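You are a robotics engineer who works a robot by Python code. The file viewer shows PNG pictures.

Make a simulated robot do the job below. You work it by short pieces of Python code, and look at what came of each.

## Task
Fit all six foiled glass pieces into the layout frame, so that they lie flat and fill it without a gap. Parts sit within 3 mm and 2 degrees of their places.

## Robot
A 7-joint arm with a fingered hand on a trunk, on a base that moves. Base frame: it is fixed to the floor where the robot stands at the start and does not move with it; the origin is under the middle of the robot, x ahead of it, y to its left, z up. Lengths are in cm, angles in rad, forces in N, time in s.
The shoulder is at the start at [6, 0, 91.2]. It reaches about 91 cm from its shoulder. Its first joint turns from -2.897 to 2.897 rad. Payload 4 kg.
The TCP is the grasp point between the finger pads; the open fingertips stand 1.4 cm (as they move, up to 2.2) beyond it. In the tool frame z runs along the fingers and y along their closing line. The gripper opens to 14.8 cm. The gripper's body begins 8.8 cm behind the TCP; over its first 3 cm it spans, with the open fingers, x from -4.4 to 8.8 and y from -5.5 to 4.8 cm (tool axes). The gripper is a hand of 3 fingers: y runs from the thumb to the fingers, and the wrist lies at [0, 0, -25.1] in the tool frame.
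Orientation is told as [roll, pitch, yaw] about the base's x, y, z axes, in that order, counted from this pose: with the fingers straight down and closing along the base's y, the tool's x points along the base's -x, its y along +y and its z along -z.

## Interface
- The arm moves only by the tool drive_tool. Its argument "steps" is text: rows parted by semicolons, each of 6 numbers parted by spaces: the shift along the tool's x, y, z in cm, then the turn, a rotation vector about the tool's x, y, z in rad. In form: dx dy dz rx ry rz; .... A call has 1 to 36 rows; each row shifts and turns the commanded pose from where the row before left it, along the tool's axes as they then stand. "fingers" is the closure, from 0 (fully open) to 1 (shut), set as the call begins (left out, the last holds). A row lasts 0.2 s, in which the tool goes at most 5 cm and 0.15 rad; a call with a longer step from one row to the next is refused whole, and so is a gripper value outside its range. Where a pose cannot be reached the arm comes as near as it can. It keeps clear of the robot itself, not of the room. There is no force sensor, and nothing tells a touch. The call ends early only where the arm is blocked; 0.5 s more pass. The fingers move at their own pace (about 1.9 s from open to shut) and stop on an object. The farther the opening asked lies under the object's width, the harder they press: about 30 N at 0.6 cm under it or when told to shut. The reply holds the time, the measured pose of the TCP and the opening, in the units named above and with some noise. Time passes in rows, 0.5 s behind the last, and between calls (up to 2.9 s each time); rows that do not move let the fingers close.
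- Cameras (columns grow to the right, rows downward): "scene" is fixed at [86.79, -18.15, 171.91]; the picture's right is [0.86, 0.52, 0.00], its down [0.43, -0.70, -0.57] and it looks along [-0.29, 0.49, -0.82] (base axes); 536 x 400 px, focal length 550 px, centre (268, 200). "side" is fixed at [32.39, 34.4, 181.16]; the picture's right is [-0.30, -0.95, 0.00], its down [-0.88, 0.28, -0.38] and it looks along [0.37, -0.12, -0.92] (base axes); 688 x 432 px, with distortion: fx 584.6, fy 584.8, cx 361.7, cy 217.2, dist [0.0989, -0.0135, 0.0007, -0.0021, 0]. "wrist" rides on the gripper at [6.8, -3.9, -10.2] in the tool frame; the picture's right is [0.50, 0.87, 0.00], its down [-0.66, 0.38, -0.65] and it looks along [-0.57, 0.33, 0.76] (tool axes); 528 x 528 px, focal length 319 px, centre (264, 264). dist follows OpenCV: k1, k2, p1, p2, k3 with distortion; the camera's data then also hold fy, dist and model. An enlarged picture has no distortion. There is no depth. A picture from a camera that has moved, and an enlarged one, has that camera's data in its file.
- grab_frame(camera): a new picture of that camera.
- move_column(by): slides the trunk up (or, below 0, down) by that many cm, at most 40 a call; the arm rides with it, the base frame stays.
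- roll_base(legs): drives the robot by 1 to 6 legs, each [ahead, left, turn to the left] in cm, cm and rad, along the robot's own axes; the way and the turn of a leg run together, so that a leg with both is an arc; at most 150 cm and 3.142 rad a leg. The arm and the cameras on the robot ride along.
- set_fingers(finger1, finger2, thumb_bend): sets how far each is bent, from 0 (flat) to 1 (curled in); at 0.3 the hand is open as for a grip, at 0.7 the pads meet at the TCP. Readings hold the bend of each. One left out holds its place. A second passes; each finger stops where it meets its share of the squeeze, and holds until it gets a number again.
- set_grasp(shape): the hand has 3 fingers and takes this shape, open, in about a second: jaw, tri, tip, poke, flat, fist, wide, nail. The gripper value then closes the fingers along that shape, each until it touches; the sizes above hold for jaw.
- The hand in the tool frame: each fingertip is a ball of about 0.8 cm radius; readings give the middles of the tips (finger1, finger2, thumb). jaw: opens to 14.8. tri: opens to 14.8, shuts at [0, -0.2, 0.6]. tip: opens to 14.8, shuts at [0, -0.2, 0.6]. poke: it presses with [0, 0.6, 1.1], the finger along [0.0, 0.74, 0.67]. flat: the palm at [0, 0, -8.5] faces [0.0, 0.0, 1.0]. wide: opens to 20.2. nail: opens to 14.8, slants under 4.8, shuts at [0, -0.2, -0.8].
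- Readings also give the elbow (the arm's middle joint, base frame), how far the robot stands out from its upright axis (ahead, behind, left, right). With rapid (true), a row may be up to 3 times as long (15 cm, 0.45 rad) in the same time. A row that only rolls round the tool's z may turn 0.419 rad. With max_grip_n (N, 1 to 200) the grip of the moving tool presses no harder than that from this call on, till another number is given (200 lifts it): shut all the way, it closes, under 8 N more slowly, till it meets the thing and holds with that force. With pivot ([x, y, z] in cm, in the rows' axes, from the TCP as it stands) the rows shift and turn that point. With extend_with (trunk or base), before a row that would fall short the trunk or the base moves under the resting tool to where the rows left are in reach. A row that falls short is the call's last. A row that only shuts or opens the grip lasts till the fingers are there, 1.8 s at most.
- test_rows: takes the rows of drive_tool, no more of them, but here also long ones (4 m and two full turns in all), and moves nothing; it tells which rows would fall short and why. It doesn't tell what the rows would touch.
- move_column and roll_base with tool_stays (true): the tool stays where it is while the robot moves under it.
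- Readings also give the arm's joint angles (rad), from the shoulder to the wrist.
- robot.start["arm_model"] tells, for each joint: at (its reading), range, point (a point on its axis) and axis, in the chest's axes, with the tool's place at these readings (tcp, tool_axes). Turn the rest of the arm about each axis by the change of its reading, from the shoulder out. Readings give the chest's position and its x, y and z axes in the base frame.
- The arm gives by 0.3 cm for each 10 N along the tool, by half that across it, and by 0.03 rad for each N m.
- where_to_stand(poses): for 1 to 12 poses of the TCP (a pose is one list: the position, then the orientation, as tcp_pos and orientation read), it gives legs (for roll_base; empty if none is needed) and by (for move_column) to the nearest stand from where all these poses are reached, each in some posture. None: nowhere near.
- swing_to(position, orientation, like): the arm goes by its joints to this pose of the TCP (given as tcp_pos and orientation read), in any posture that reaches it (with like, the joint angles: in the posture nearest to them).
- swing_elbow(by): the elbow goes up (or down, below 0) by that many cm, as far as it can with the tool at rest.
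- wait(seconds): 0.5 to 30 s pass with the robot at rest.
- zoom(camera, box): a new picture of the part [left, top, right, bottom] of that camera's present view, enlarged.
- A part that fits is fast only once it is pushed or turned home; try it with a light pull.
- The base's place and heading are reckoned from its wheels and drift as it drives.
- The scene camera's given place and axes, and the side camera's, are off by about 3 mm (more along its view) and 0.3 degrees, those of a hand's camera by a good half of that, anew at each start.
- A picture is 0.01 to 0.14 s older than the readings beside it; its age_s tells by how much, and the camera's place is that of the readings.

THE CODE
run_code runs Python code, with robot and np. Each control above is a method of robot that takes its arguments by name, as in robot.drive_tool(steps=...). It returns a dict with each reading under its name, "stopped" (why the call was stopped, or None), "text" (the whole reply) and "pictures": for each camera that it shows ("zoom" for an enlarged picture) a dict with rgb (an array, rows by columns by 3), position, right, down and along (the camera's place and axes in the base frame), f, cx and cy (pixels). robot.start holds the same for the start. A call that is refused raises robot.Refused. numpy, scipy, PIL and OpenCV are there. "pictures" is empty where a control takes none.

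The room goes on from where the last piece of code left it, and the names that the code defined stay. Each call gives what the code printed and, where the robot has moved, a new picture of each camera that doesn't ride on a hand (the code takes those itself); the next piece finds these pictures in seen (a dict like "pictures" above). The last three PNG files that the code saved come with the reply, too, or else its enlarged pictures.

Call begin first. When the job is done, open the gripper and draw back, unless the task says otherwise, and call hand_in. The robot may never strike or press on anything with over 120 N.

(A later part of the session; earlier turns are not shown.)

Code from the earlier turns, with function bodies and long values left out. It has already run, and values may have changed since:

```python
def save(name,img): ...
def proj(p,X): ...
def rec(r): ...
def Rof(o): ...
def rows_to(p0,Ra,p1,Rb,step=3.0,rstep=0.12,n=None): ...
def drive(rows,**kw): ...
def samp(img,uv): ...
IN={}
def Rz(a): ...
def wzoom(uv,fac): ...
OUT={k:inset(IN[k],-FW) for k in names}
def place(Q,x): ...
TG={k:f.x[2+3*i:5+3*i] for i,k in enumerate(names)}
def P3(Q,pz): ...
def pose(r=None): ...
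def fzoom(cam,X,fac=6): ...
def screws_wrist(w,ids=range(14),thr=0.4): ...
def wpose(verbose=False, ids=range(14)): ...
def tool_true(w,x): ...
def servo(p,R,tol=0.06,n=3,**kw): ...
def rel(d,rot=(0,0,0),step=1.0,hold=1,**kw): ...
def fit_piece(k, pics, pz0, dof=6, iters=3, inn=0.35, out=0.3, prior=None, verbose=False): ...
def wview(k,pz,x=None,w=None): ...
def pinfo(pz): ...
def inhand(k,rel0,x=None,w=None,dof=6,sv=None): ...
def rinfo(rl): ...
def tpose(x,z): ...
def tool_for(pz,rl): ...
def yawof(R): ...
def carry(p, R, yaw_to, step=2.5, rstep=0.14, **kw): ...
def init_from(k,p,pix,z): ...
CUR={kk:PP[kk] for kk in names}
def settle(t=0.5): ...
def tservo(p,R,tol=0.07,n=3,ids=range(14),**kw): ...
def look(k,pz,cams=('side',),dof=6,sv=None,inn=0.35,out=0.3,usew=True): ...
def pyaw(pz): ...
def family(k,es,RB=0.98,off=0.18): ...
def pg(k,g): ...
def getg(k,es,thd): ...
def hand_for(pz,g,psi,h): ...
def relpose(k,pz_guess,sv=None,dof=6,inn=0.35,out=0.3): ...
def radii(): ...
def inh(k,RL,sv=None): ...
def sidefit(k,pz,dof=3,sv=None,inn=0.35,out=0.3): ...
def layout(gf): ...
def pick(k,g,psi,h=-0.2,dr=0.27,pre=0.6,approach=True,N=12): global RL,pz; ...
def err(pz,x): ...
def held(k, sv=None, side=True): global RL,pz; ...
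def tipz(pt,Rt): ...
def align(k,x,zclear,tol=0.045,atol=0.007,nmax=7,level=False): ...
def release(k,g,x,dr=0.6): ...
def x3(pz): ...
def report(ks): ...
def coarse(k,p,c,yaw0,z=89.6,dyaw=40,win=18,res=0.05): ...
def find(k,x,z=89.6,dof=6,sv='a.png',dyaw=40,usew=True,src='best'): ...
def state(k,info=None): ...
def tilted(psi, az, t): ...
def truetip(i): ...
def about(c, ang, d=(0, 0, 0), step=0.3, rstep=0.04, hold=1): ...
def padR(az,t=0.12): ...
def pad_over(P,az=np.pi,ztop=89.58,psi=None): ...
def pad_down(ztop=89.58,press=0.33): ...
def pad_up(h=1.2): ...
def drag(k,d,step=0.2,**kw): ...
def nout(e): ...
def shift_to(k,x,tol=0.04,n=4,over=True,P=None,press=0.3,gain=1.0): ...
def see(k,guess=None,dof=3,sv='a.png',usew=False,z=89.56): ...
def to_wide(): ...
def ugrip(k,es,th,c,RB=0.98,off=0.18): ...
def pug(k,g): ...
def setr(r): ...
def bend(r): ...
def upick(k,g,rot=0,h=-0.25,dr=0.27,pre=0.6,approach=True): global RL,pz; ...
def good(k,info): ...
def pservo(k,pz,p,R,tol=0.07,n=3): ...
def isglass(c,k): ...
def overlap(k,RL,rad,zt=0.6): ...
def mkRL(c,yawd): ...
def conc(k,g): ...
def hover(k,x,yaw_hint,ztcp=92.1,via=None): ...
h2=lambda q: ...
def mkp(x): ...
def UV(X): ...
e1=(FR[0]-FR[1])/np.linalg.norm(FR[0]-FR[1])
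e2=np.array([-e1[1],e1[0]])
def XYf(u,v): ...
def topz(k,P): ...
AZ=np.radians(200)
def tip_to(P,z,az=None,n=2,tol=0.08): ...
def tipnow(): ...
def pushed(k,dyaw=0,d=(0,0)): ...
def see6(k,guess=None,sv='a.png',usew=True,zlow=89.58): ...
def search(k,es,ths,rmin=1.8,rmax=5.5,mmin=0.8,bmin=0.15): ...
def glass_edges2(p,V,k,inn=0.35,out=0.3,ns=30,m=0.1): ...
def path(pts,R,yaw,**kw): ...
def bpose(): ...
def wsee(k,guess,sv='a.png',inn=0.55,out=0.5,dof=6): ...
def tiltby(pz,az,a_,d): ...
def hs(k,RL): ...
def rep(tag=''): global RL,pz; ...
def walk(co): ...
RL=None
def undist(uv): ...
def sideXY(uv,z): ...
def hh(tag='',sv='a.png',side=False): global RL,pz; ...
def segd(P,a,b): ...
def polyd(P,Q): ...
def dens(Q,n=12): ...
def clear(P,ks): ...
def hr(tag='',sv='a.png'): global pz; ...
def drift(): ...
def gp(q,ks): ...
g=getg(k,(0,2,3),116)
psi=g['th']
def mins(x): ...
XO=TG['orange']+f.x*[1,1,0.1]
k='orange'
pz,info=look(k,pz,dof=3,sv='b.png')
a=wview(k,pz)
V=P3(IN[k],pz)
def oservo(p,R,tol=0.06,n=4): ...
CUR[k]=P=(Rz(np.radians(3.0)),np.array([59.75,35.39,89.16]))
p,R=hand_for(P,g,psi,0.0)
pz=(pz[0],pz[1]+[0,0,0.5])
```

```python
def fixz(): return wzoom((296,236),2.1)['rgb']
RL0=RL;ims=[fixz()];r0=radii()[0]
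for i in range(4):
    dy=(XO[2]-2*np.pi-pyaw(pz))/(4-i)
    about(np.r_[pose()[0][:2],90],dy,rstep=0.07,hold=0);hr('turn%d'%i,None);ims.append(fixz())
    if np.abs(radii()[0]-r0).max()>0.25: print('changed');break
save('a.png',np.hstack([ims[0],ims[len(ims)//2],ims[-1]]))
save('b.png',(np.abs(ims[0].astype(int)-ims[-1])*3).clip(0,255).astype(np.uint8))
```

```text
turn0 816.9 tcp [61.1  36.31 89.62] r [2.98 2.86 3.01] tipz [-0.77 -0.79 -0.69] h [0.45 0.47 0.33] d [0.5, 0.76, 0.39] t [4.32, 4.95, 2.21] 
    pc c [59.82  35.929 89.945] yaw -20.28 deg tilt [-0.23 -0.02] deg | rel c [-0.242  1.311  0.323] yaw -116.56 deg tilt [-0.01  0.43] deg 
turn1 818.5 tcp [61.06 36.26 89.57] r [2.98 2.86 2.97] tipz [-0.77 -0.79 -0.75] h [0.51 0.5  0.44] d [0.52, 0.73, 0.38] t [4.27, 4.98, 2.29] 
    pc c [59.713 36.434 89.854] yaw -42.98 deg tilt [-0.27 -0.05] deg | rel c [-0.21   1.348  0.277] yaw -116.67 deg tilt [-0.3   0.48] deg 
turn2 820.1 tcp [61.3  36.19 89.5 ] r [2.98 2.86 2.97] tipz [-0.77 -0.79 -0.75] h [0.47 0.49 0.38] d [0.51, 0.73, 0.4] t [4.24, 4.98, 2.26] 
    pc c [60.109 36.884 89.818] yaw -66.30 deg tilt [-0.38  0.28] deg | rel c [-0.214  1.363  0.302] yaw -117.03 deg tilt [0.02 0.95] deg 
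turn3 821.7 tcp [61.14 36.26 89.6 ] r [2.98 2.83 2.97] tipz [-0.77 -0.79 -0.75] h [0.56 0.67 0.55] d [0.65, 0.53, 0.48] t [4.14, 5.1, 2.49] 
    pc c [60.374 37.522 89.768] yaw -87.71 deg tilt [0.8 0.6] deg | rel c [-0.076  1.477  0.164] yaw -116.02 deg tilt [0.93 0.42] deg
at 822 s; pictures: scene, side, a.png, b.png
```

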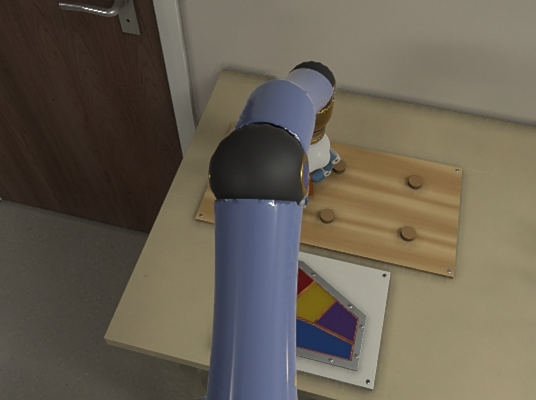

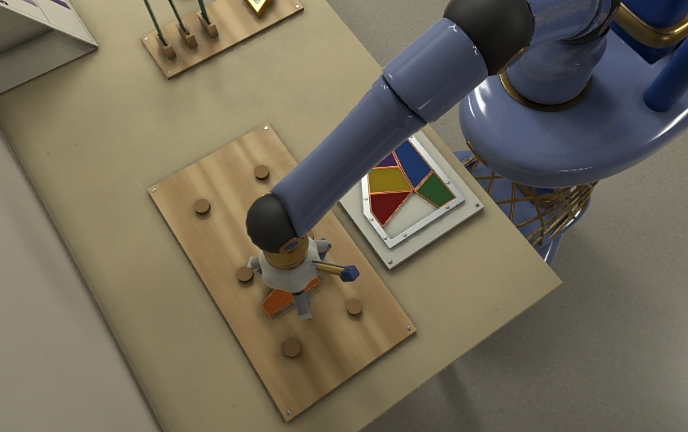

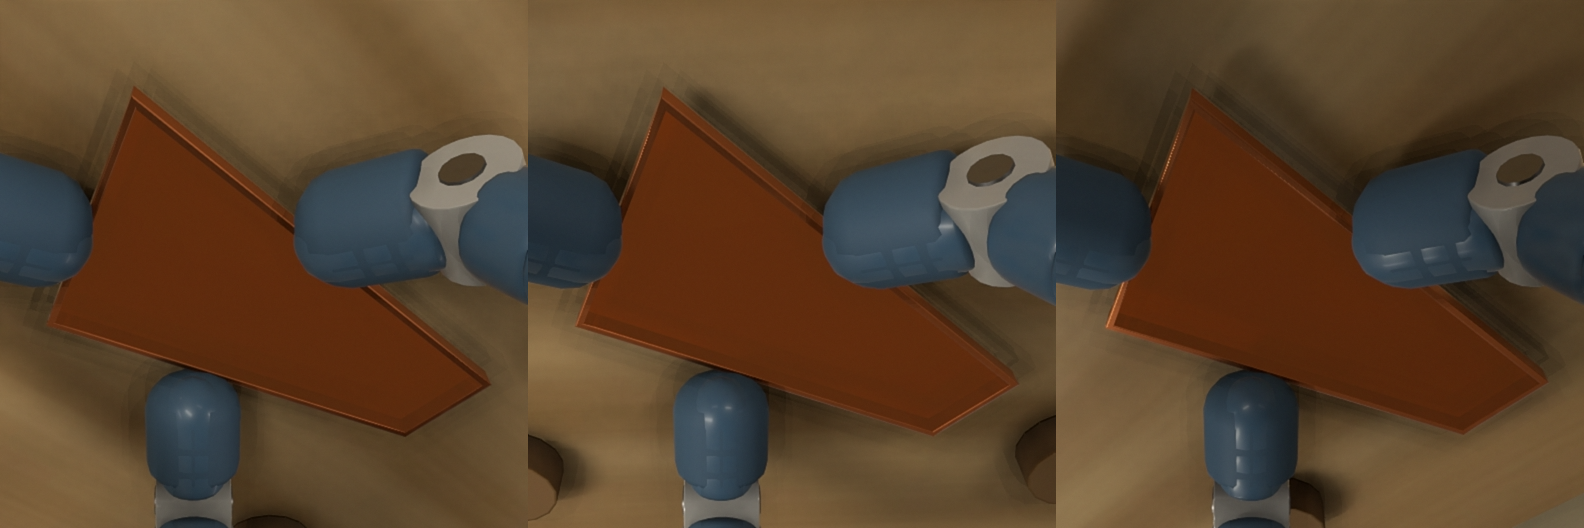

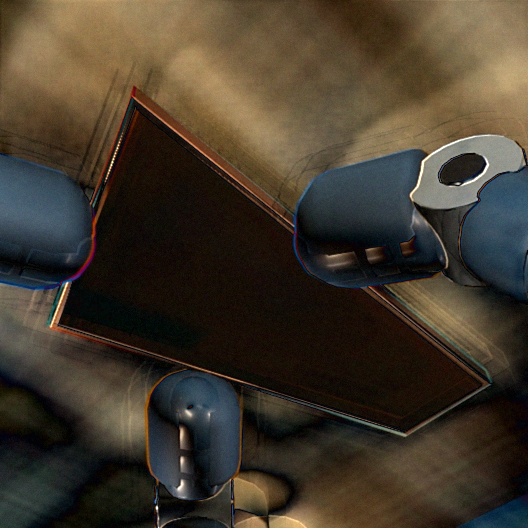

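```python
rel([0,0,1.0],step=0.45,hold=0)
p0,R_=pose();yw=yawof(R_)-0.018;Rl=Rof([0,0,yw]);pt_=np.r_[XO[:2]-(Rl@RL[1])[:2],90.65]
carry(pt_,Rl,yw,step=1.6);ok=hr('over',None)
save('b.png',np.hstack([ims[-1],fixz()]))
align(k,XO,90.0,tol=0.06,atol=0.006,nmax=3)
```

```text
over 827.1 tcp [67.36 13.63 90.48] r [2.98 2.83 2.97] tipz [-0.77 -0.79 -0.75] h [0.57 0.64 0.52] d [0.63, 0.54, 0.5] t [4.13, 5.11, 2.48] 
    pc c [66.604 14.912 90.655] yaw -88.62 deg tilt [0.47 1.01] deg | rel c [-0.085  1.485  0.175] yaw -116.03 deg tilt [0.55 0.71] deg 
  827.1 err [0.113 0.059] -0.22 dz -0.26 z 90.59 tilt [0.2 0.4] relz -0.1 5 155 0.0056
  827.7 err [-0.022 -0.026] 0.28 dz 0.09 z 90.25 tilt [0.2 0.6] relz -0.12 6 154 0.0055
at 828 s; pictures: scene, side, b.png, c.png
```

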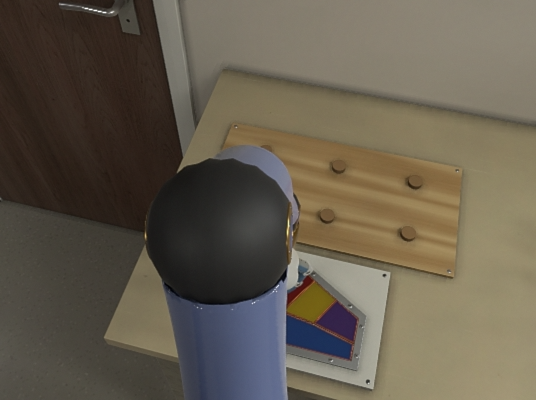

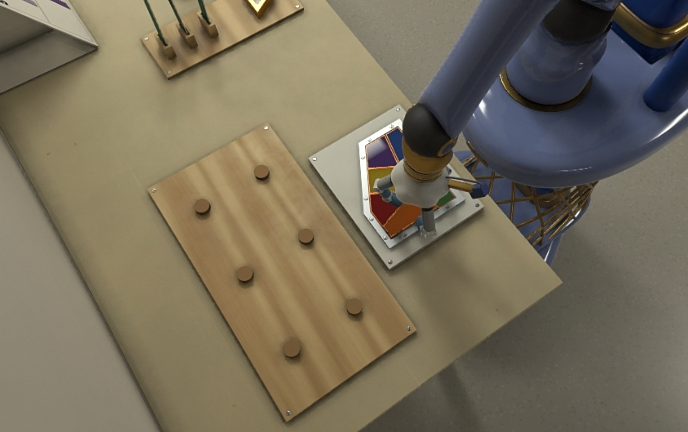

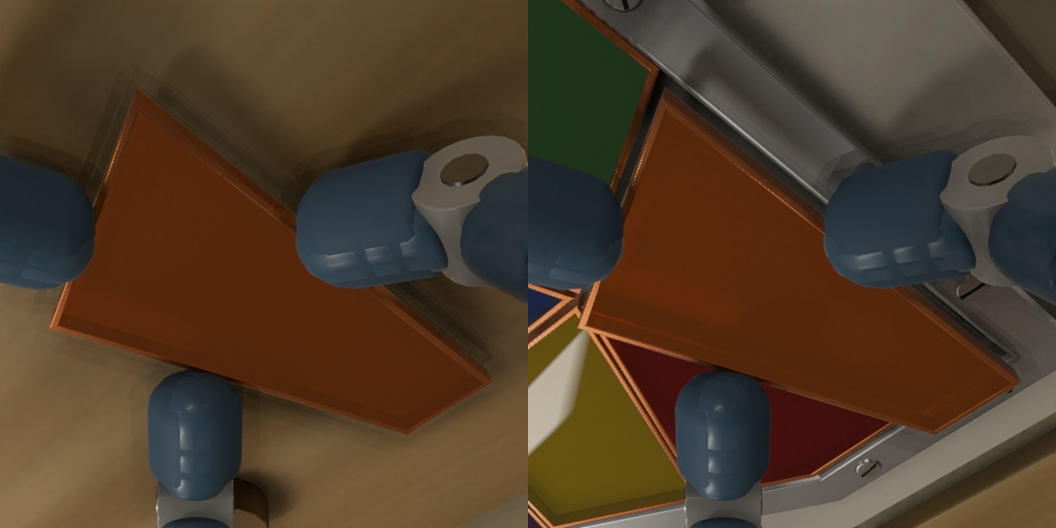

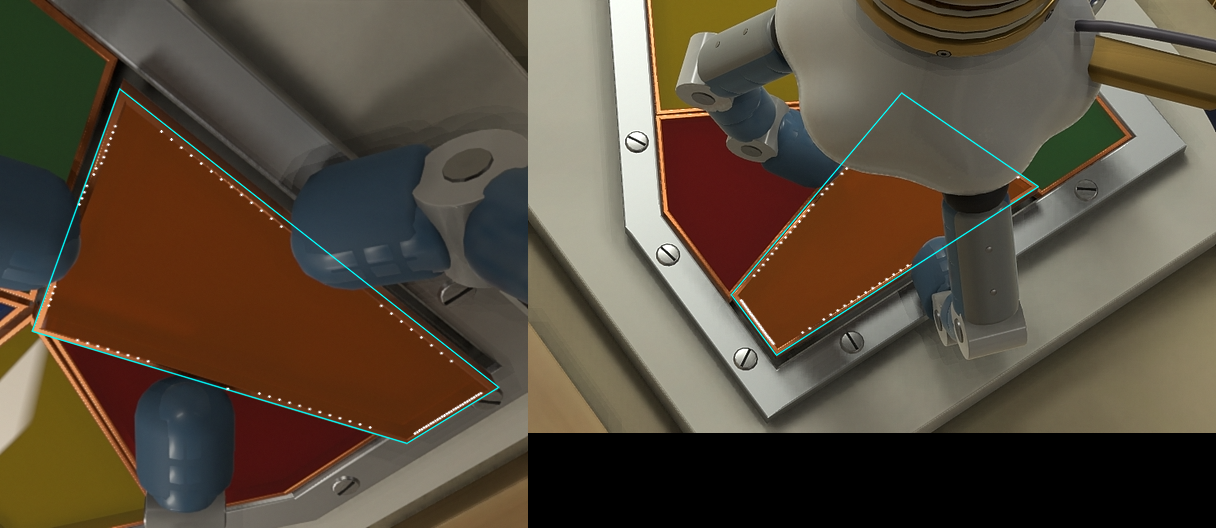

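```python
ok=align(k,XO,89.8,tol=0.04,atol=0.004,nmax=8)
pz,pt,Rt,info=held(k,'c.png');e=err(pz,XO);print(ok,e[:2],np.degrees(e[2]),pinfo(pz),tipz(pt,Rt).round(2))
if np.linalg.norm(e[:2])<0.06 and abs(e[2])<0.006:
    drive([[0]*6]*3,fingers=0.655,max_grip_n=3)
    save('b.png',fixz())
    rel([0,0,2.5],step=0.5)
    pz,info=look(k,tpose(XO,89.6),dof=6,sv='a.png');CUR[k]=pz;state(k,info)
```

```text
827.7 err [-0.022 -0.025] 0.29 dz -0.11 z 90.25 tilt [0.2 0.7] relz -0.12 6 157 0.0055
  828.4 err [-0.047  0.03 ] 0.28 dz -0.06 z 90.2 tilt [0.1 0.4] relz -0.11 6 152 0.005
  828.9 err [-0.018  0.024] -0.23 dz -0.04 z 90.17 tilt [0.2 0.6] relz -0.11 6 154 0.0054
  829.4 err [ 0.045 -0.081] -0.25 dz 0.11 z 90.03 tilt [0.2 0.5] relz -0.11 6 156 0.0055
  830.1 err [-0.009  0.021] 0.21 dz -0.02 z 90.16 tilt [0.1 0.4] relz -0.11 6 155 0.0049
True [-0.009  0.021] 0.20527441920527667 c [66.861 14.993 90.16 ] yaw -88.95 deg tilt [0.08 0.39] deg [89.85 89.85 89.82]
orange c [66.836 14.888 89.601] yaw -88.04 deg tilt [0.85 0.55] deg | off nominal [-0.028 -0.109] (0.11) 0.73 deg | z [89.66 89.61 89.57 89.56] {'n': [[17, 25, 29, 0], [15, 30, 30, 29]], 'med': 0.0055}
at 833 s; pictures: scene, side, c.png, b.png, a.png
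```

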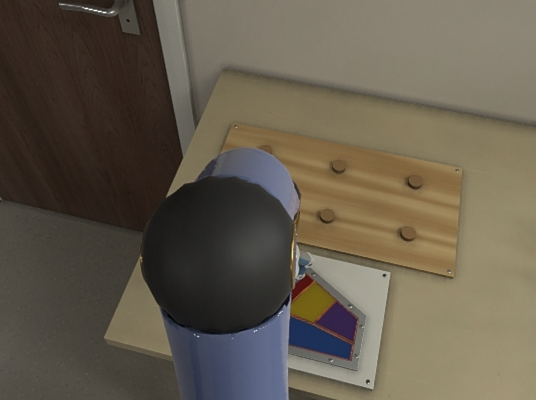

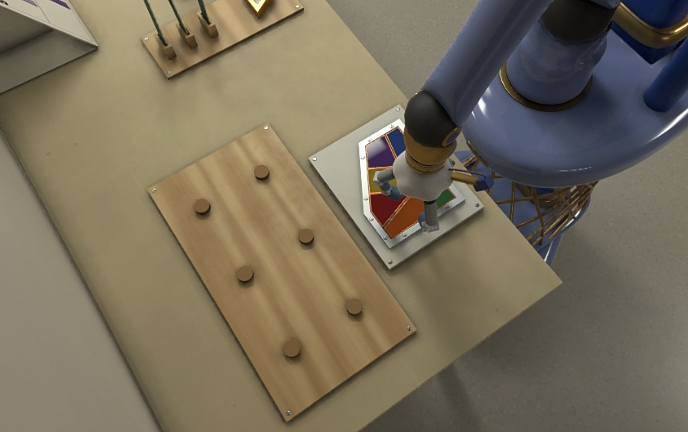

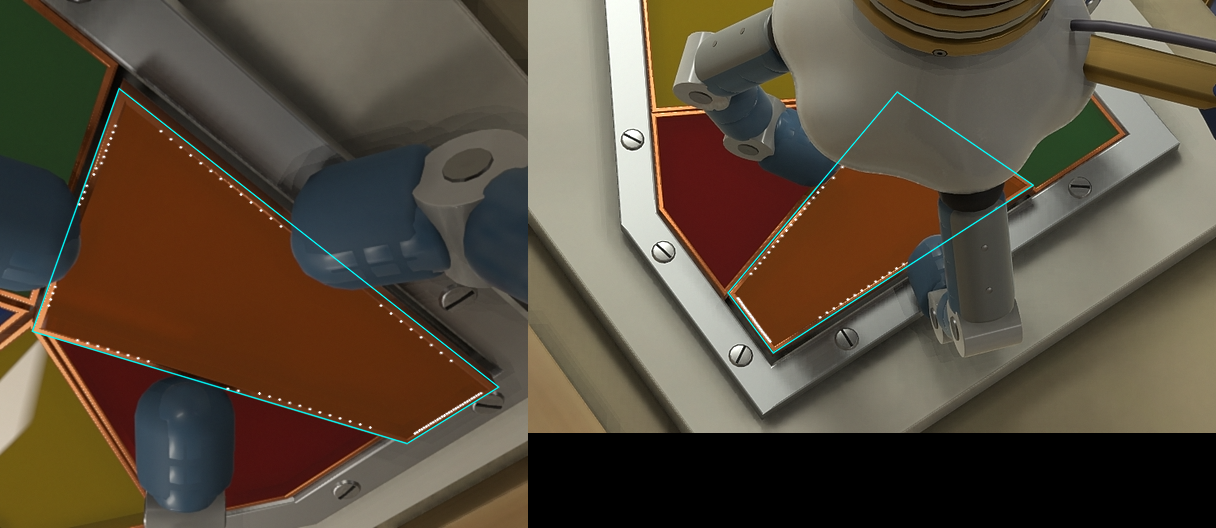

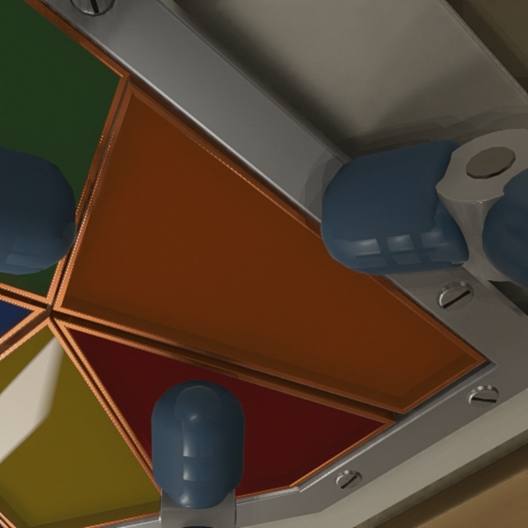

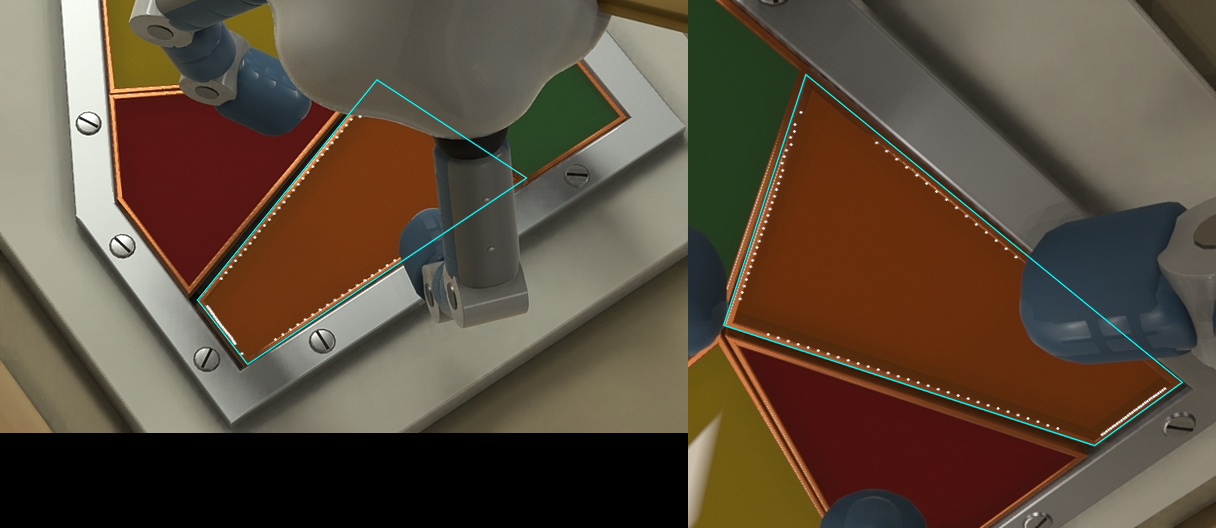

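```python
rel([0,0,7.0],step=1.5,max_grip_n=12)
rec(robot.set_grasp(shape='jaw'))
carry(np.array([92,26,103.]),Rof([0,0,2.2]),2.2)
ALL=['green','blue','purple','yellow','red','orange']
for q in ALL:
    pz6,info=look(q,CUR[q],cams=('side','scene'),dof=6,usew=False)
    print(q,'6dof',pinfo(pz6),P3(OUT[q],pz6)[:,2].round(2),info)
    pz3,info=look(q,tpose(x3(CUR[q]),89.56),cams=('side','scene'),dof=3,usew=False);CUR[q]=pz3;state(q,info['med'])
report(ALL)
C0=np.array([73,14,89.56])
save('a.png',fzoom('side',C0,3.5)['rgb']);save('b.png',fzoom('scene',C0,3.5)['rgb'])
```

```text
green 6dof c [69.664  9.288 89.58 ] yaw 152.60 deg tilt [-0.5   0.59] deg [89.55 89.55 89.62 89.59] {'n': [[30, 30, 30, 30], [22, 0, 16, 30]], 'med': 0.0037}
green c [69.666  9.289 89.56 ] yaw 152.55 deg tilt [0. 0.] deg | off nominal [-0.06  -0.116] (0.13) -0.05 deg | z [89.56 89.56 89.56 89.56] 0.0039
blue 6dof c [76.833 11.683 90.245] yaw -166.32 deg tilt [0.4  0.83] deg [90.27 90.23 90.17 90.2  90.32] {'n': [[30, 30, 30, 30, 30], [0, 0, 0, 0, 0]], 'med': 0.0019}
blue c [77.172 11.529 89.56 ] yaw -166.13 deg tilt [0. 0.] deg | off nominal [ 0.084 -0.079] (0.12) 0.1 deg | z [89.56 89.56 89.56 89.56 89.56] 0.0101
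purple 6dof c [78.896 16.192 90.374] yaw -130.19 deg tilt [ 0.05 -0.09] deg [90.37 90.38 90.37 90.37] {'n': [[30, 11, 4, 30], [0, 0, 0, 0]], 'med': 0.0013}
purple c [79.291 16.013 89.56 ] yaw -130.24 deg tilt [0. 0.] deg | off nominal [0.073 0.032] (0.08) -0.16 deg | z [89.56 89.56 89.56 89.56] 0.0032
yellow 6dof c [74.296 16.39  89.083] yaw 105.29 deg tilt [0.72 0.26] deg [89.08 89.03 89.07 89.14] {'n': [[30, 0, 30, 9], [0, 0, 0, 0]], 'med': 0.0019}
yellow c [74.018 16.483 89.56 ] yaw 105.43 deg tilt [0. 0.] deg | off nominal [0.057 0.052] (0.08) 0.37 deg | z [89.56 89.56 89.56 89.56] 0.0025
red 6dof c [69.386 18.225 90.51 ] yaw 80.65 deg tilt [0.25 0.12] deg [90.49 90.52 90.52 90.5 ] {'n': [[30, 30, 30, 30], [0, 0, 0, 0]], 'med': 0.0017}
red c [69.751 18.083 89.56 ] yaw 80.85 deg tilt [0. 0.] deg | off nominal [0.092 0.075] (0.12) 0.25 deg | z [89.56 89.56 89.56 89.56] 0.0075
orange 6dof c [66.863 14.875 89.551] yaw -88.03 deg tilt [ 0.59 -0.46] deg [89.51 89.62 89.6  89.49] {'n': [[30, 30, 30, 30], [30, 30, 14, 22]], 'med': 0.006}
orange c [66.858 14.9   89.56 ] yaw -88.13 deg tilt [0. 0.] deg | off nominal [-0.005 -0.098] (0.10) 0.63 deg | z [89.56 89.56 89.56 89.56] 0.0108
   (('blue', 'F0'), array([0.071, 0.057]))
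   (('green', 'F0'), array([0.046, 0.055]))
   (('green', 'F1'), array([0.065, 0.068]))
   (('orange', 'F1'), array([0.164, 0.059]))
   (('orange', 'F2'), array([0.26, 0.23]))
   (('red', 'F2'), array([0.129, 0.111]))
   (('red', 'F3'), array([0.054, 0.04 ]))
   (('yellow', 'F3'), array([0.112, 0.078]))
   (('purple', 'F3'), array([0.098, 0.118]))
   (('purple', 'F4'), array([0.063, 0.085]))
   (('blue', 'F4'), array([0.097, 0.091]))
   (('yellow', 'red'), array([0.029, 0.005]))
   (('yellow', 'purple'), array([0.089, 0.046]))
   (('yellow', 'blue'), array([0.199, 0.175]))
   (('purple', 'blue'), array([0.141, 0.172]))
   (('blue', 'green'), array([0.191, 0.184]))
   (('green', 'orange'), array([-0.019,  0.046]))
   (('orange', 'red'), array([0.255, 0.199]))
at 839 s; pictures: scene, side, a.png, b.png
```

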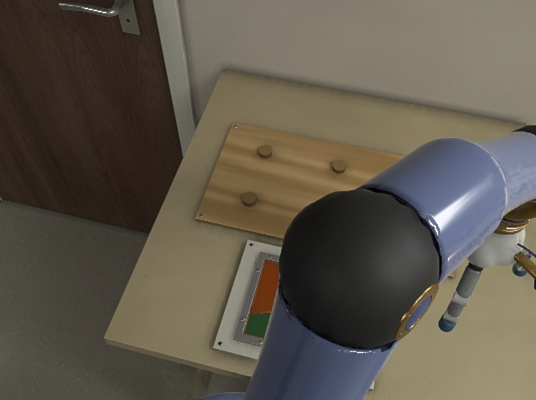

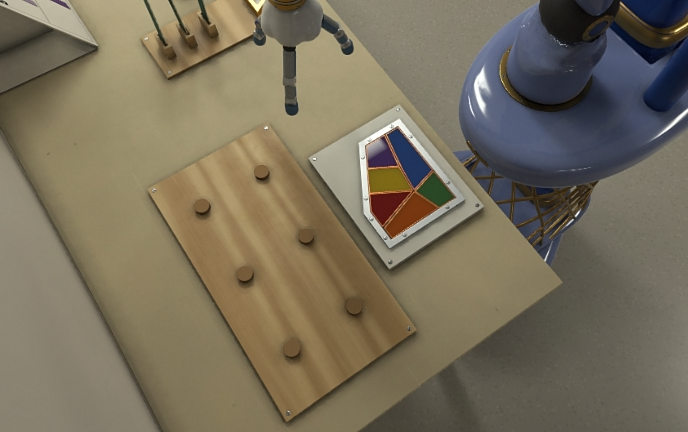

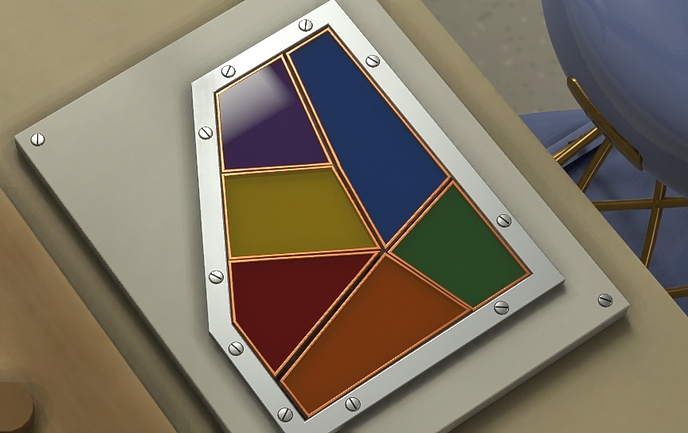

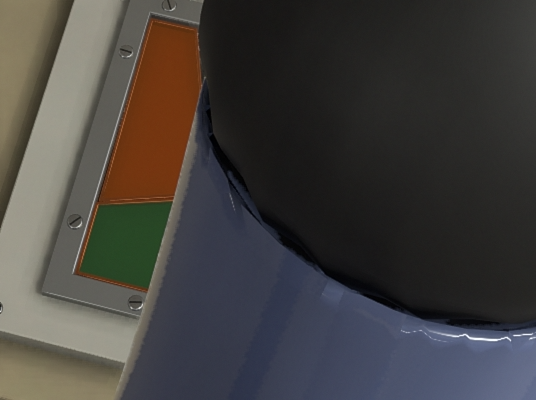

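```python
to_wide()
k='orange'
Pp=place(np.array([[1.6,0.5]]),x3(CUR[k]))[0]
carry(np.r_[Pp+[10.2,3.7],99.0],padR(AZ),AZ+np.pi/2-2*np.pi)
pad_over(Pp,az=AZ);see(k);pad_down(press=0.3);see(k)
drag(k,-0.2*e1+0.13*e2,step=0.1);print(gp(k,ALL))
shift_to(k,TG[k],tol=0.04,n=4,over=False);print(gp(k,ALL))
pad_up(1.3);see(k)
```

```text
orange c [66.842 14.922 89.56 ] yaw -88.09 deg tilt [0. 0.] deg | off nominal [-0.021 -0.076] (0.08) 0.67 deg | z [89.56 89.56 89.56 89.56] {'n': [[28, 19, 29, 14]], 'med': 0.0093}
  pad at [67.38 13.29 90.28] 6
orange c [66.848 14.889 89.56 ] yaw -88.07 deg tilt [0. 0.] deg | off nominal [-0.016 -0.109] (0.11) 0.69 deg | z [89.56 89.56 89.56 89.56] {'n': [[26, 11, 28, 16]], 'med': 0.0087}
orange c [66.798 14.935 89.56 ] yaw -88.40 deg tilt [0. 0.] deg | off nominal [-0.066 -0.063] (0.09) 0.36 deg | z [89.56 89.56 89.56 89.56] {'n': [[25, 10, 27, 17]], 'med': 0.007}
[(('orange', 'F1'), [0.09, 0.03]), (('orange', 'F2'), [0.2, 0.18]), (('green', 'orange'), [0.06, 0.1]), (('orange', 'red'), [0.26, 0.25])]
orange c [66.795 14.927 89.56 ] yaw -88.35 deg tilt [0. 0.] deg | off nominal [-0.069 -0.07 ] (0.10) 0.41 deg | z [89.56 89.56 89.56 89.56] {'n': [[23, 10, 27, 17]], 'med': 0.0064}
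orange c [66.92 15.02 89.56] yaw -88.19 deg tilt [0. 0.] deg | off nominal [0.056 0.023] (0.06) 0.57 deg | z [89.56 89.56 89.56 89.56] {'n': [[26, 14, 22, 17]], 'med': 0.0071}
orange c [66.835 15.039 89.56 ] yaw -88.29 deg tilt [0. 0.] deg | off nominal [-0.029  0.041] (0.05) 0.48 deg | z [89.56 89.56 89.56 89.56] {'n': [[29, 21, 21, 18]], 'med': 0.0091}
orange c [66.797 15.032 89.56 ] yaw -88.31 deg tilt [0. 0.] deg | off nominal [-0.066  0.034] (0.07) 0.46 deg | z [89.56 89.56 89.56 89.56] {'n': [[25, 18, 25, 16]], 'med': 0.0082}
[(('orange', 'F1'), [0.13, 0.05]), (('orange', 'F2'), [0.11, 0.09]), (('green', 'orange'), [0.13, 0.18]), (('orange', 'red'), [0.22, 0.19])]
orange c [66.831 15.048 89.56 ] yaw -88.20 deg tilt [0. 0.] deg | off nominal [-0.033  0.05 ] (0.06) 0.56 deg | z [89.56 89.56 89.56 89.56] {'n': [[29, 19, 29, 14]], 'med': 0.0082}
at 856 s; pictures: scene, side, a.png
```

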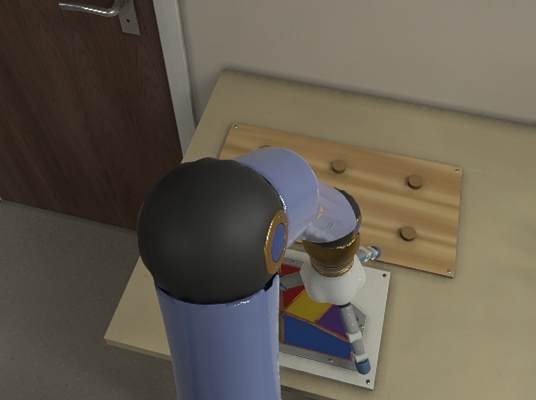

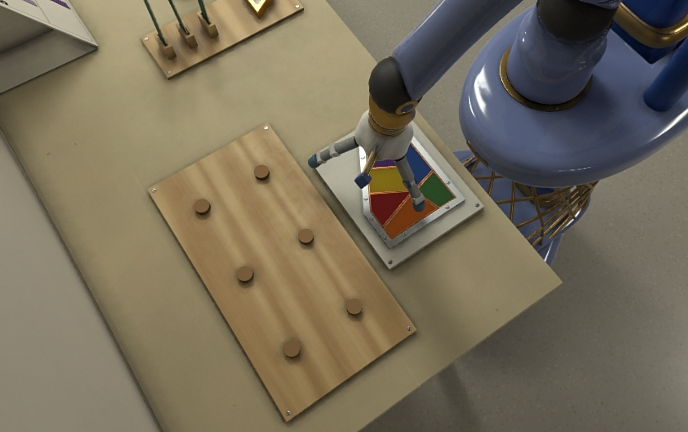

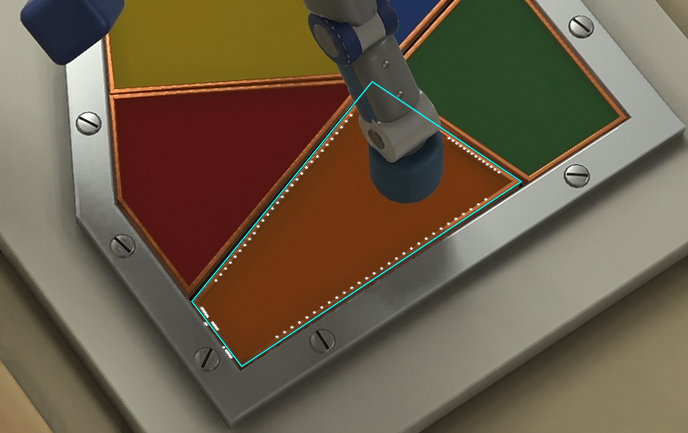

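```python
for k in ('red','green','blue'):
    shift_to(k,TG[k],tol=0.045,n=4,over=True)
    pad_up(1.3);see(k,sv=None);print(gp(k,ALL))
```

```text
pad at [69.79 18.05 90.32] 6
red c [69.752 18.083 89.56 ] yaw 81.05 deg tilt [0. 0.] deg | off nominal [0.093 0.075] (0.12) 0.46 deg | z [89.56 89.56 89.56 89.56] {'n': [[19, 30, 30, 30]], 'med': 0.0075}
red c [69.555 18.042 89.56 ] yaw 81.35 deg tilt [0. 0.] deg | off nominal [-0.104  0.033] (0.11) 0.75 deg | z [89.56 89.56 89.56 89.56] {'n': [[19, 30, 30, 30]], 'med': 0.0068}
red c [69.558 18.022 89.56 ] yaw 81.37 deg tilt [0. 0.] deg | off nominal [-0.101  0.014] (0.10) 0.77 deg | z [89.56 89.56 89.56 89.56] {'n': [[20, 30, 30, 30]], 'med': 0.0072}
red c [69.776 17.954 89.56 ] yaw 81.49 deg tilt [0. 0.] deg | off nominal [ 0.117 -0.054] (0.13) 0.9 deg | z [89.56 89.56 89.56 89.56] {'n': [[19, 30, 30, 30]], 'med': 0.007}
red c [69.767 17.962 89.56 ] yaw 81.50 deg tilt [0. 0.] deg | off nominal [ 0.108 -0.046] (0.12) 0.9 deg | z [89.56 89.56 89.56 89.56] {'n': [[19, 30, 30, 30]], 'med': 0.0072}
red c [69.766 17.956 89.56 ] yaw 81.48 deg tilt [0. 0.] deg | off nominal [ 0.107 -0.052] (0.12) 0.89 deg | z [89.56 89.56 89.56 89.56] {'n': [[19, 30, 30, 30]], 'med': 0.0059}
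[(('red', 'F2'), [0.29, 0.23]), (('red', 'F3'), [0.19, 0.14]), (('yellow', 'red'), [-0.07, -0.01]), (('orange', 'red'), [0.09, 0.14])]
  pad at [69.7   9.31 90.26] 4
green c [69.658  9.279 89.56 ] yaw 152.70 deg tilt [0. 0.] deg | off nominal [-0.069 -0.125] (0.14) 0.1 deg | z [89.56 89.56 89.56 89.56] {'n': [[30, 25, 17, 30]], 'med': 0.0036}
green c [69.654  9.296 89.56 ] yaw 152.69 deg tilt [0. 0.] deg | off nominal [-0.072 -0.109] (0.13) 0.09 deg | z [89.56 89.56 89.56 89.56] {'n': [[30, 24, 18, 30]], 'med': 0.0048}
green c [69.66   9.384 89.56 ] yaw 152.67 deg tilt [0. 0.] deg | off nominal [-0.066 -0.021] (0.07) 0.07 deg | z [89.56 89.56 89.56 89.56] {'n': [[30, 24, 18, 30]], 'med': 0.0052}
green c [69.718  9.434 89.56 ] yaw 152.64 deg tilt [0. 0.] deg | off nominal [-0.008  0.029] (0.03) 0.04 deg | z [89.56 89.56 89.56 89.56] {'n': [[30, 24, 17, 30]], 'med': 0.0054}
green c [69.74   9.448 89.56 ] yaw 152.64 deg tilt [0. 0.] deg | off nominal [0.014 0.044] (0.05) 0.03 deg | z [89.56 89.56 89.56 89.56] {'n': [[30, 25, 17, 30]], 'med': 0.0062}
[(('green', 'F0'), [0.18, 0.18]), (('green', 'F1'), [0.18, 0.18]), (('blue', 'green'), [0.04, 0.04]), (('green', 'orange'), [0.04, 0.09])]
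  pad at [77.17 11.43 90.28] 3
blue c [77.163 11.533 89.56 ] yaw -166.03 deg tilt [0. 0.] deg | off nominal [ 0.075 -0.075] (0.11) 0.21 deg | z [89.56 89.56 89.56 89.56 89.56] {'n': [[30, 30, 30, 13, 30]], 'med': 0.0114}
blue c [77.149 11.541 89.56 ] yaw -166.02 deg tilt [0. 0.] deg | off nominal [ 0.061 -0.068] (0.09) 0.21 deg | z [89.56 89.56 89.56 89.56 89.56] {'n': [[30, 30, 30, 14, 30]], 'med': 0.0105}
blue c [76.972 11.621 89.56 ] yaw -166.00 deg tilt [0. 0.] deg | off nominal [-0.116  0.012] (0.12) 0.23 deg | z [89.56 89.56 89.56 89.56 89.56] {'n': [[30, 30, 30, 14, 30]], 'med': 0.0114}
blue c [76.989 11.625 89.56 ] yaw -165.99 deg tilt [0. 0.] deg | off nominal [-0.099  0.016] (0.10) 0.24 deg | z [89.56 89.56 89.56 89.56 89.56] {'n': [[30, 30, 30, 14, 30]], 'med': 0.0119}
blue c [77.178 11.69  89.56 ] yaw -165.83 deg tilt [0. 0.] deg | off nominal [0.09  0.081] (0.12) 0.41 deg | z [89.56 89.56 89.56 89.56 89.56] {'n': [[30, 30, 30, 14, 30]], 'med': 0.0119}
blue c [77.168 11.685 89.56 ] yaw -165.84 deg tilt [0. 0.] deg | off nominal [0.08  0.076] (0.11) 0.4 deg | z [89.56 89.56 89.56 89.56 89.56] {'n': [[30, 30, 30, 14, 30]], 'med': 0.0097}
[(('blue', 'F0'), [0.25, 0.18]), (('blue', 'F4'), [0.06, 0.04]), (('yellow', 'blue'), [0.05, 0.05]), (('purple', 'blue'), [-0.04, 0.02]), (('blue', 'green'), [0.12, 0.1])]
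at 883 s; pictures: scene, side, a.png
```

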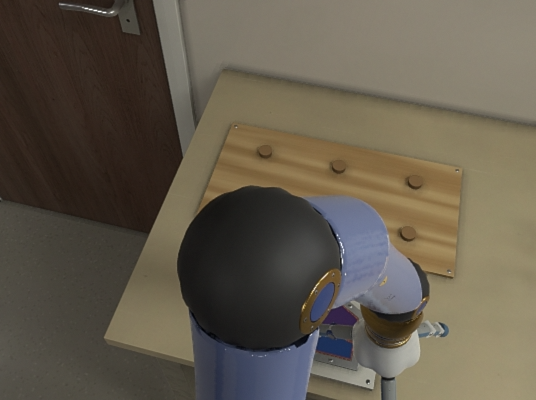

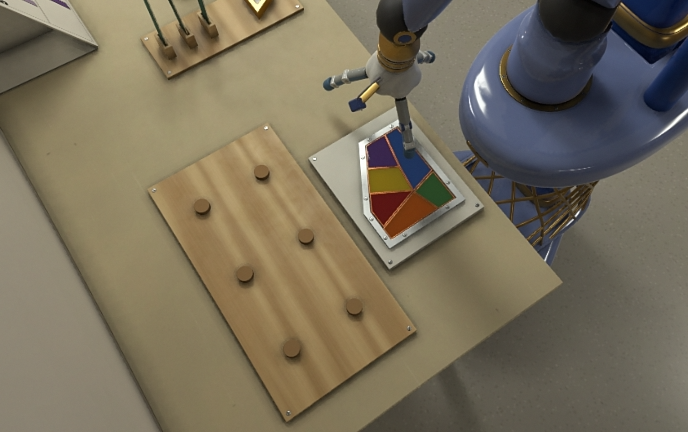

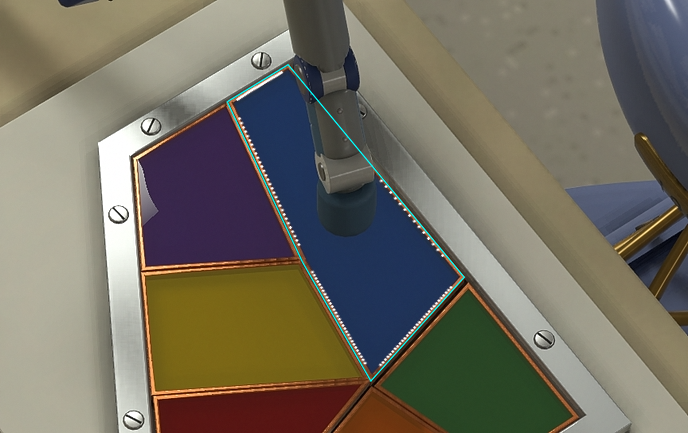

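```python
rel([0,3.0,7.0],step=1.5)
p0,R_=pose();carry(np.array([92,30,100.]),R_,yawof(R_) if yawof(R_)<0 else yawof(R_)-2*np.pi)
for q in ALL: see(q,sv=None)
report(ALL)
save('a.png',fzoom('side',C0,4.0)['rgb'])
```

```text
green c [69.636  9.415 89.56 ] yaw 152.58 deg tilt [0. 0.] deg | off nominal [-0.09   0.011] (0.09) -0.02 deg | z [89.56 89.56 89.56 89.56] {'n': [[30, 30, 30, 30]], 'med': 0.0076}
blue c [77.187 11.682 89.56 ] yaw -165.92 deg tilt [0. 0.] deg | off nominal [0.099 0.073] (0.12) 0.32 deg | z [89.56 89.56 89.56 89.56 89.56] {'n': [[30, 30, 30, 30, 30]], 'med': 0.0103}
purple c [79.291 16.013 89.56 ] yaw -130.24 deg tilt [0. 0.] deg | off nominal [0.074 0.032] (0.08) -0.17 deg | z [89.56 89.56 89.56 89.56] {'n': [[30, 11, 4, 30]], 'med': 0.0031}
yellow c [73.984 16.485 89.56 ] yaw 105.50 deg tilt [0. 0.] deg | off nominal [0.023 0.054] (0.06) 0.44 deg | z [89.56 89.56 89.56 89.56] {'n': [[30, 0, 23, 5]], 'med': 0.0036}
red c [69.768 17.976 89.56 ] yaw 81.49 deg tilt [0. 0.] deg | off nominal [ 0.109 -0.032] (0.11) 0.9 deg | z [89.56 89.56 89.56 89.56] {'n': [[30, 30, 30, 30]], 'med': 0.0079}
orange c [66.808 15.029 89.56 ] yaw -88.43 deg tilt [0. 0.] deg | off nominal [-0.055  0.031] (0.06) 0.33 deg | z [89.56 89.56 89.56 89.56] {'n': [[30, 30, 30, 30]], 'med': 0.0081}
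   (('blue', 'F0'), array([0.236, 0.183]))
   (('green', 'F0'), array([0.178, 0.183]))
   (('green', 'F1'), array([0.073, 0.075]))
   (('orange', 'F1'), array([0.129, 0.075]))
   (('orange', 'F2'), array([0.113, 0.095]))
   (('red', 'F2'), array([0.271, 0.213]))
   (('red', 'F3'), array([0.166, 0.115]))
   (('yellow', 'F3'), array([0.121, 0.081]))
   (('purple', 'F3'), array([0.097, 0.117]))
   (('purple', 'F4'), array([0.062, 0.084]))
   (('blue', 'F4'), array([0.041, 0.025]))
   (('yellow', 'red'), array([-0.093, -0.041]))
   (('yellow', 'purple'), array([0.128, 0.077]))
   (('yellow', 'blue'), array([0.063, 0.051]))
   (('purple', 'blue'), array([-0.032,  0.026]))
   (('blue', 'green'), array([0.245, 0.22 ]))
   (('green', 'orange'), array([0.012, 0.048]))
   (('orange', 'red'), array([0.108, 0.195]))
at 887 s; pictures: scene, side, a.png
```

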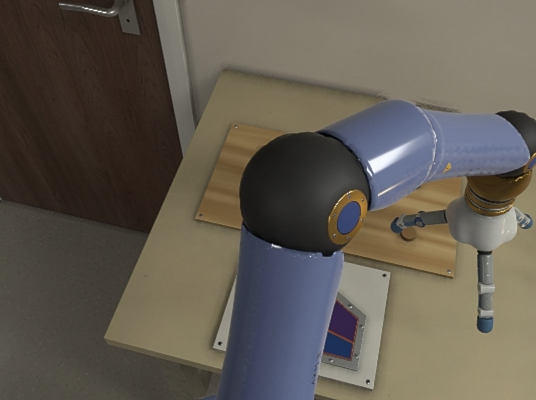

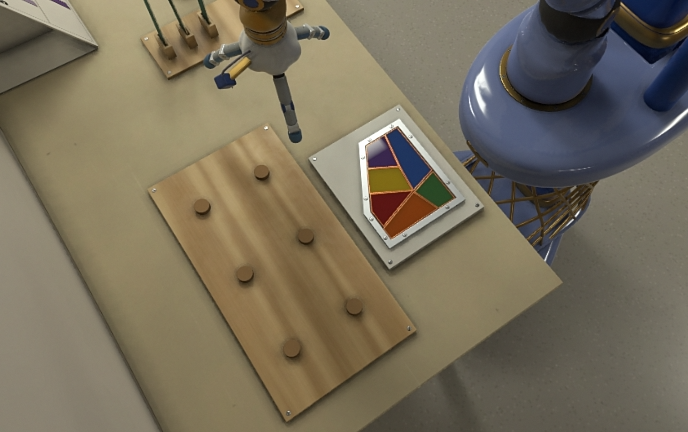

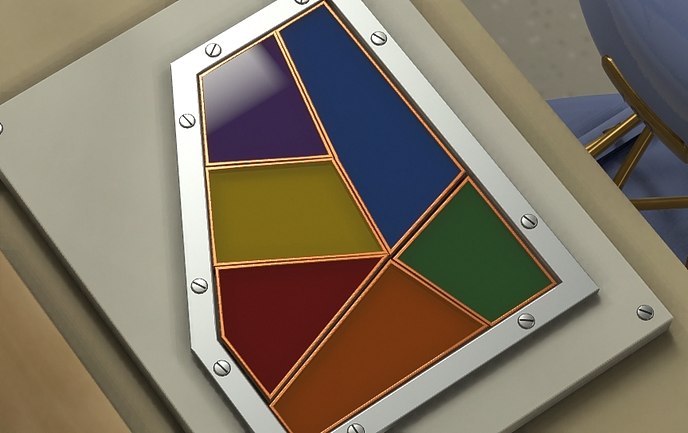

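```python
def ease(k,aim,n=7,P=None):
    pad_over(CUR[k][1][:2] if P is None else P,az=AZ);pad_down(press=0.28);see(k,sv=None)
    e0=err(CUR[k],aim)[:2];u=e0/np.linalg.norm(e0)
    for i in range(n):
        e=err(CUR[k],aim)[:2]
        if np.linalg.norm(e)<0.05 or e@u<0.035: break
        d=e/np.linalg.norm(e)*0.05
        rel([d[0],d[1],0],step=0.05);see(k,sv=None)
    pad_up(1.3);see(k,sv=None);print(gp(k,ALL))
k='red';carry(np.r_[CUR[k][1][:2]+[10.2,3.7],99.0],padR(AZ),AZ+np.pi/2-2*np.pi)
ease(k,TG[k]+[0.03,0.05,0])
k='blue';ease(k,TG[k]+[-0.02,0,0])
```

```text
pad at [69.8  17.94 90.3 ] 6
red c [69.766 17.977 89.56 ] yaw 81.61 deg tilt [0. 0.] deg | off nominal [ 0.107 -0.031] (0.11) 1.02 deg | z [89.56 89.56 89.56 89.56] {'n': [[19, 30, 30, 30]], 'med': 0.0085}
red c [69.765 17.976 89.56 ] yaw 81.61 deg tilt [0. 0.] deg | off nominal [ 0.106 -0.032] (0.11) 1.01 deg | z [89.56 89.56 89.56 89.56] {'n': [[19, 30, 30, 30]], 'med': 0.0083}
red c [69.59  17.977 89.56 ] yaw 81.59 deg tilt [0. 0.] deg | off nominal [-0.069 -0.031] (0.08) 0.99 deg | z [89.56 89.56 89.56 89.56] {'n': [[18, 30, 30, 30]], 'med': 0.0083}
red c [69.584 17.978 89.56 ] yaw 81.58 deg tilt [0. 0.] deg | off nominal [-0.075 -0.03 ] (0.08) 0.98 deg | z [89.56 89.56 89.56 89.56] {'n': [[18, 30, 30, 30]], 'med': 0.0077}
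[(('red', 'F2'), [0.22, 0.16]), (('red', 'F3'), [0.21, 0.15]), (('yellow', 'red'), [0.08, 0.14]), (('orange', 'red'), [-0.05, 0.05])]
  pad at [77.17 11.62 90.3 ] 4
blue c [77.158 11.684 89.56 ] yaw -165.87 deg tilt [0. 0.] deg | off nominal [0.07  0.075] (0.10) 0.36 deg | z [89.56 89.56 89.56 89.56 89.56] {'n': [[30, 30, 20, 14, 30]], 'med': 0.006}
blue c [77.158 11.683 89.56 ] yaw -165.88 deg tilt [0. 0.] deg | off nominal [0.069 0.075] (0.10) 0.36 deg | z [89.56 89.56 89.56 89.56 89.56] {'n': [[30, 30, 19, 14, 30]], 'med': 0.0056}
blue c [77.158 11.682 89.56 ] yaw -165.87 deg tilt [0. 0.] deg | off nominal [0.069 0.074] (0.10) 0.36 deg | z [89.56 89.56 89.56 89.56 89.56] {'n': [[30, 30, 21, 13, 30]], 'med': 0.0053}
blue c [77.159 11.683 89.56 ] yaw -165.87 deg tilt [0. 0.] deg | off nominal [0.071 0.074] (0.10) 0.37 deg | z [89.56 89.56 89.56 89.56 89.56] {'n': [[30, 30, 22, 13, 30]], 'med': 0.0058}
blue c [77.159 11.682 89.56 ] yaw -165.87 deg tilt [0. 0.] deg | off nominal [0.07  0.073] (0.10) 0.36 deg | z [89.56 89.56 89.56 89.56 89.56] {'n': [[30, 30, 22, 13, 30]], 'med': 0.0057}
blue c [77.163 11.68  89.56 ] yaw -165.86 deg tilt [0. 0.] deg | off nominal [0.075 0.071] (0.10) 0.37 deg | z [89.56 89.56 89.56 89.56 89.56] {'n': [[30, 30, 25, 12, 30]], 'med': 0.0066}
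blue c [77.165 11.671 89.56 ] yaw -165.85 deg tilt [0. 0.] deg | off nominal [0.077 0.062] (0.10) 0.38 deg | z [89.56 89.56 89.56 89.56 89.56] {'n': [[30, 30, 25, 12, 30]], 'med': 0.0068}
blue c [77.161 11.671 89.56 ] yaw -165.85 deg tilt [0. 0.] deg | off nominal [0.073 0.062] (0.10) 0.38 deg | z [89.56 89.56 89.56 89.56 89.56] {'n': [[30, 30, 25, 12, 30]], 'med': 0.0069}
blue c [77.166 11.675 89.56 ] yaw -165.87 deg tilt [0. 0.] deg | off nominal [0.077 0.066] (0.10) 0.37 deg | z [89.56 89.56 89.56 89.56 89.56] {'n': [[30, 30, 27, 11, 30]], 'med': 0.0067}
[(('blue', 'F0'), [0.24, 0.18]), (('blue', 'F4'), [0.06, 0.05]), (('yellow', 'blue'), [0.07, 0.06]), (('purple', 'blue'), [-0.03, 0.03]), (('blue', 'green'), [0.22, 0.19])]
at 908 s; pictures: scene, side, 3969_zoom.png, 3972_zoom.png, 3977_zoom.png
```

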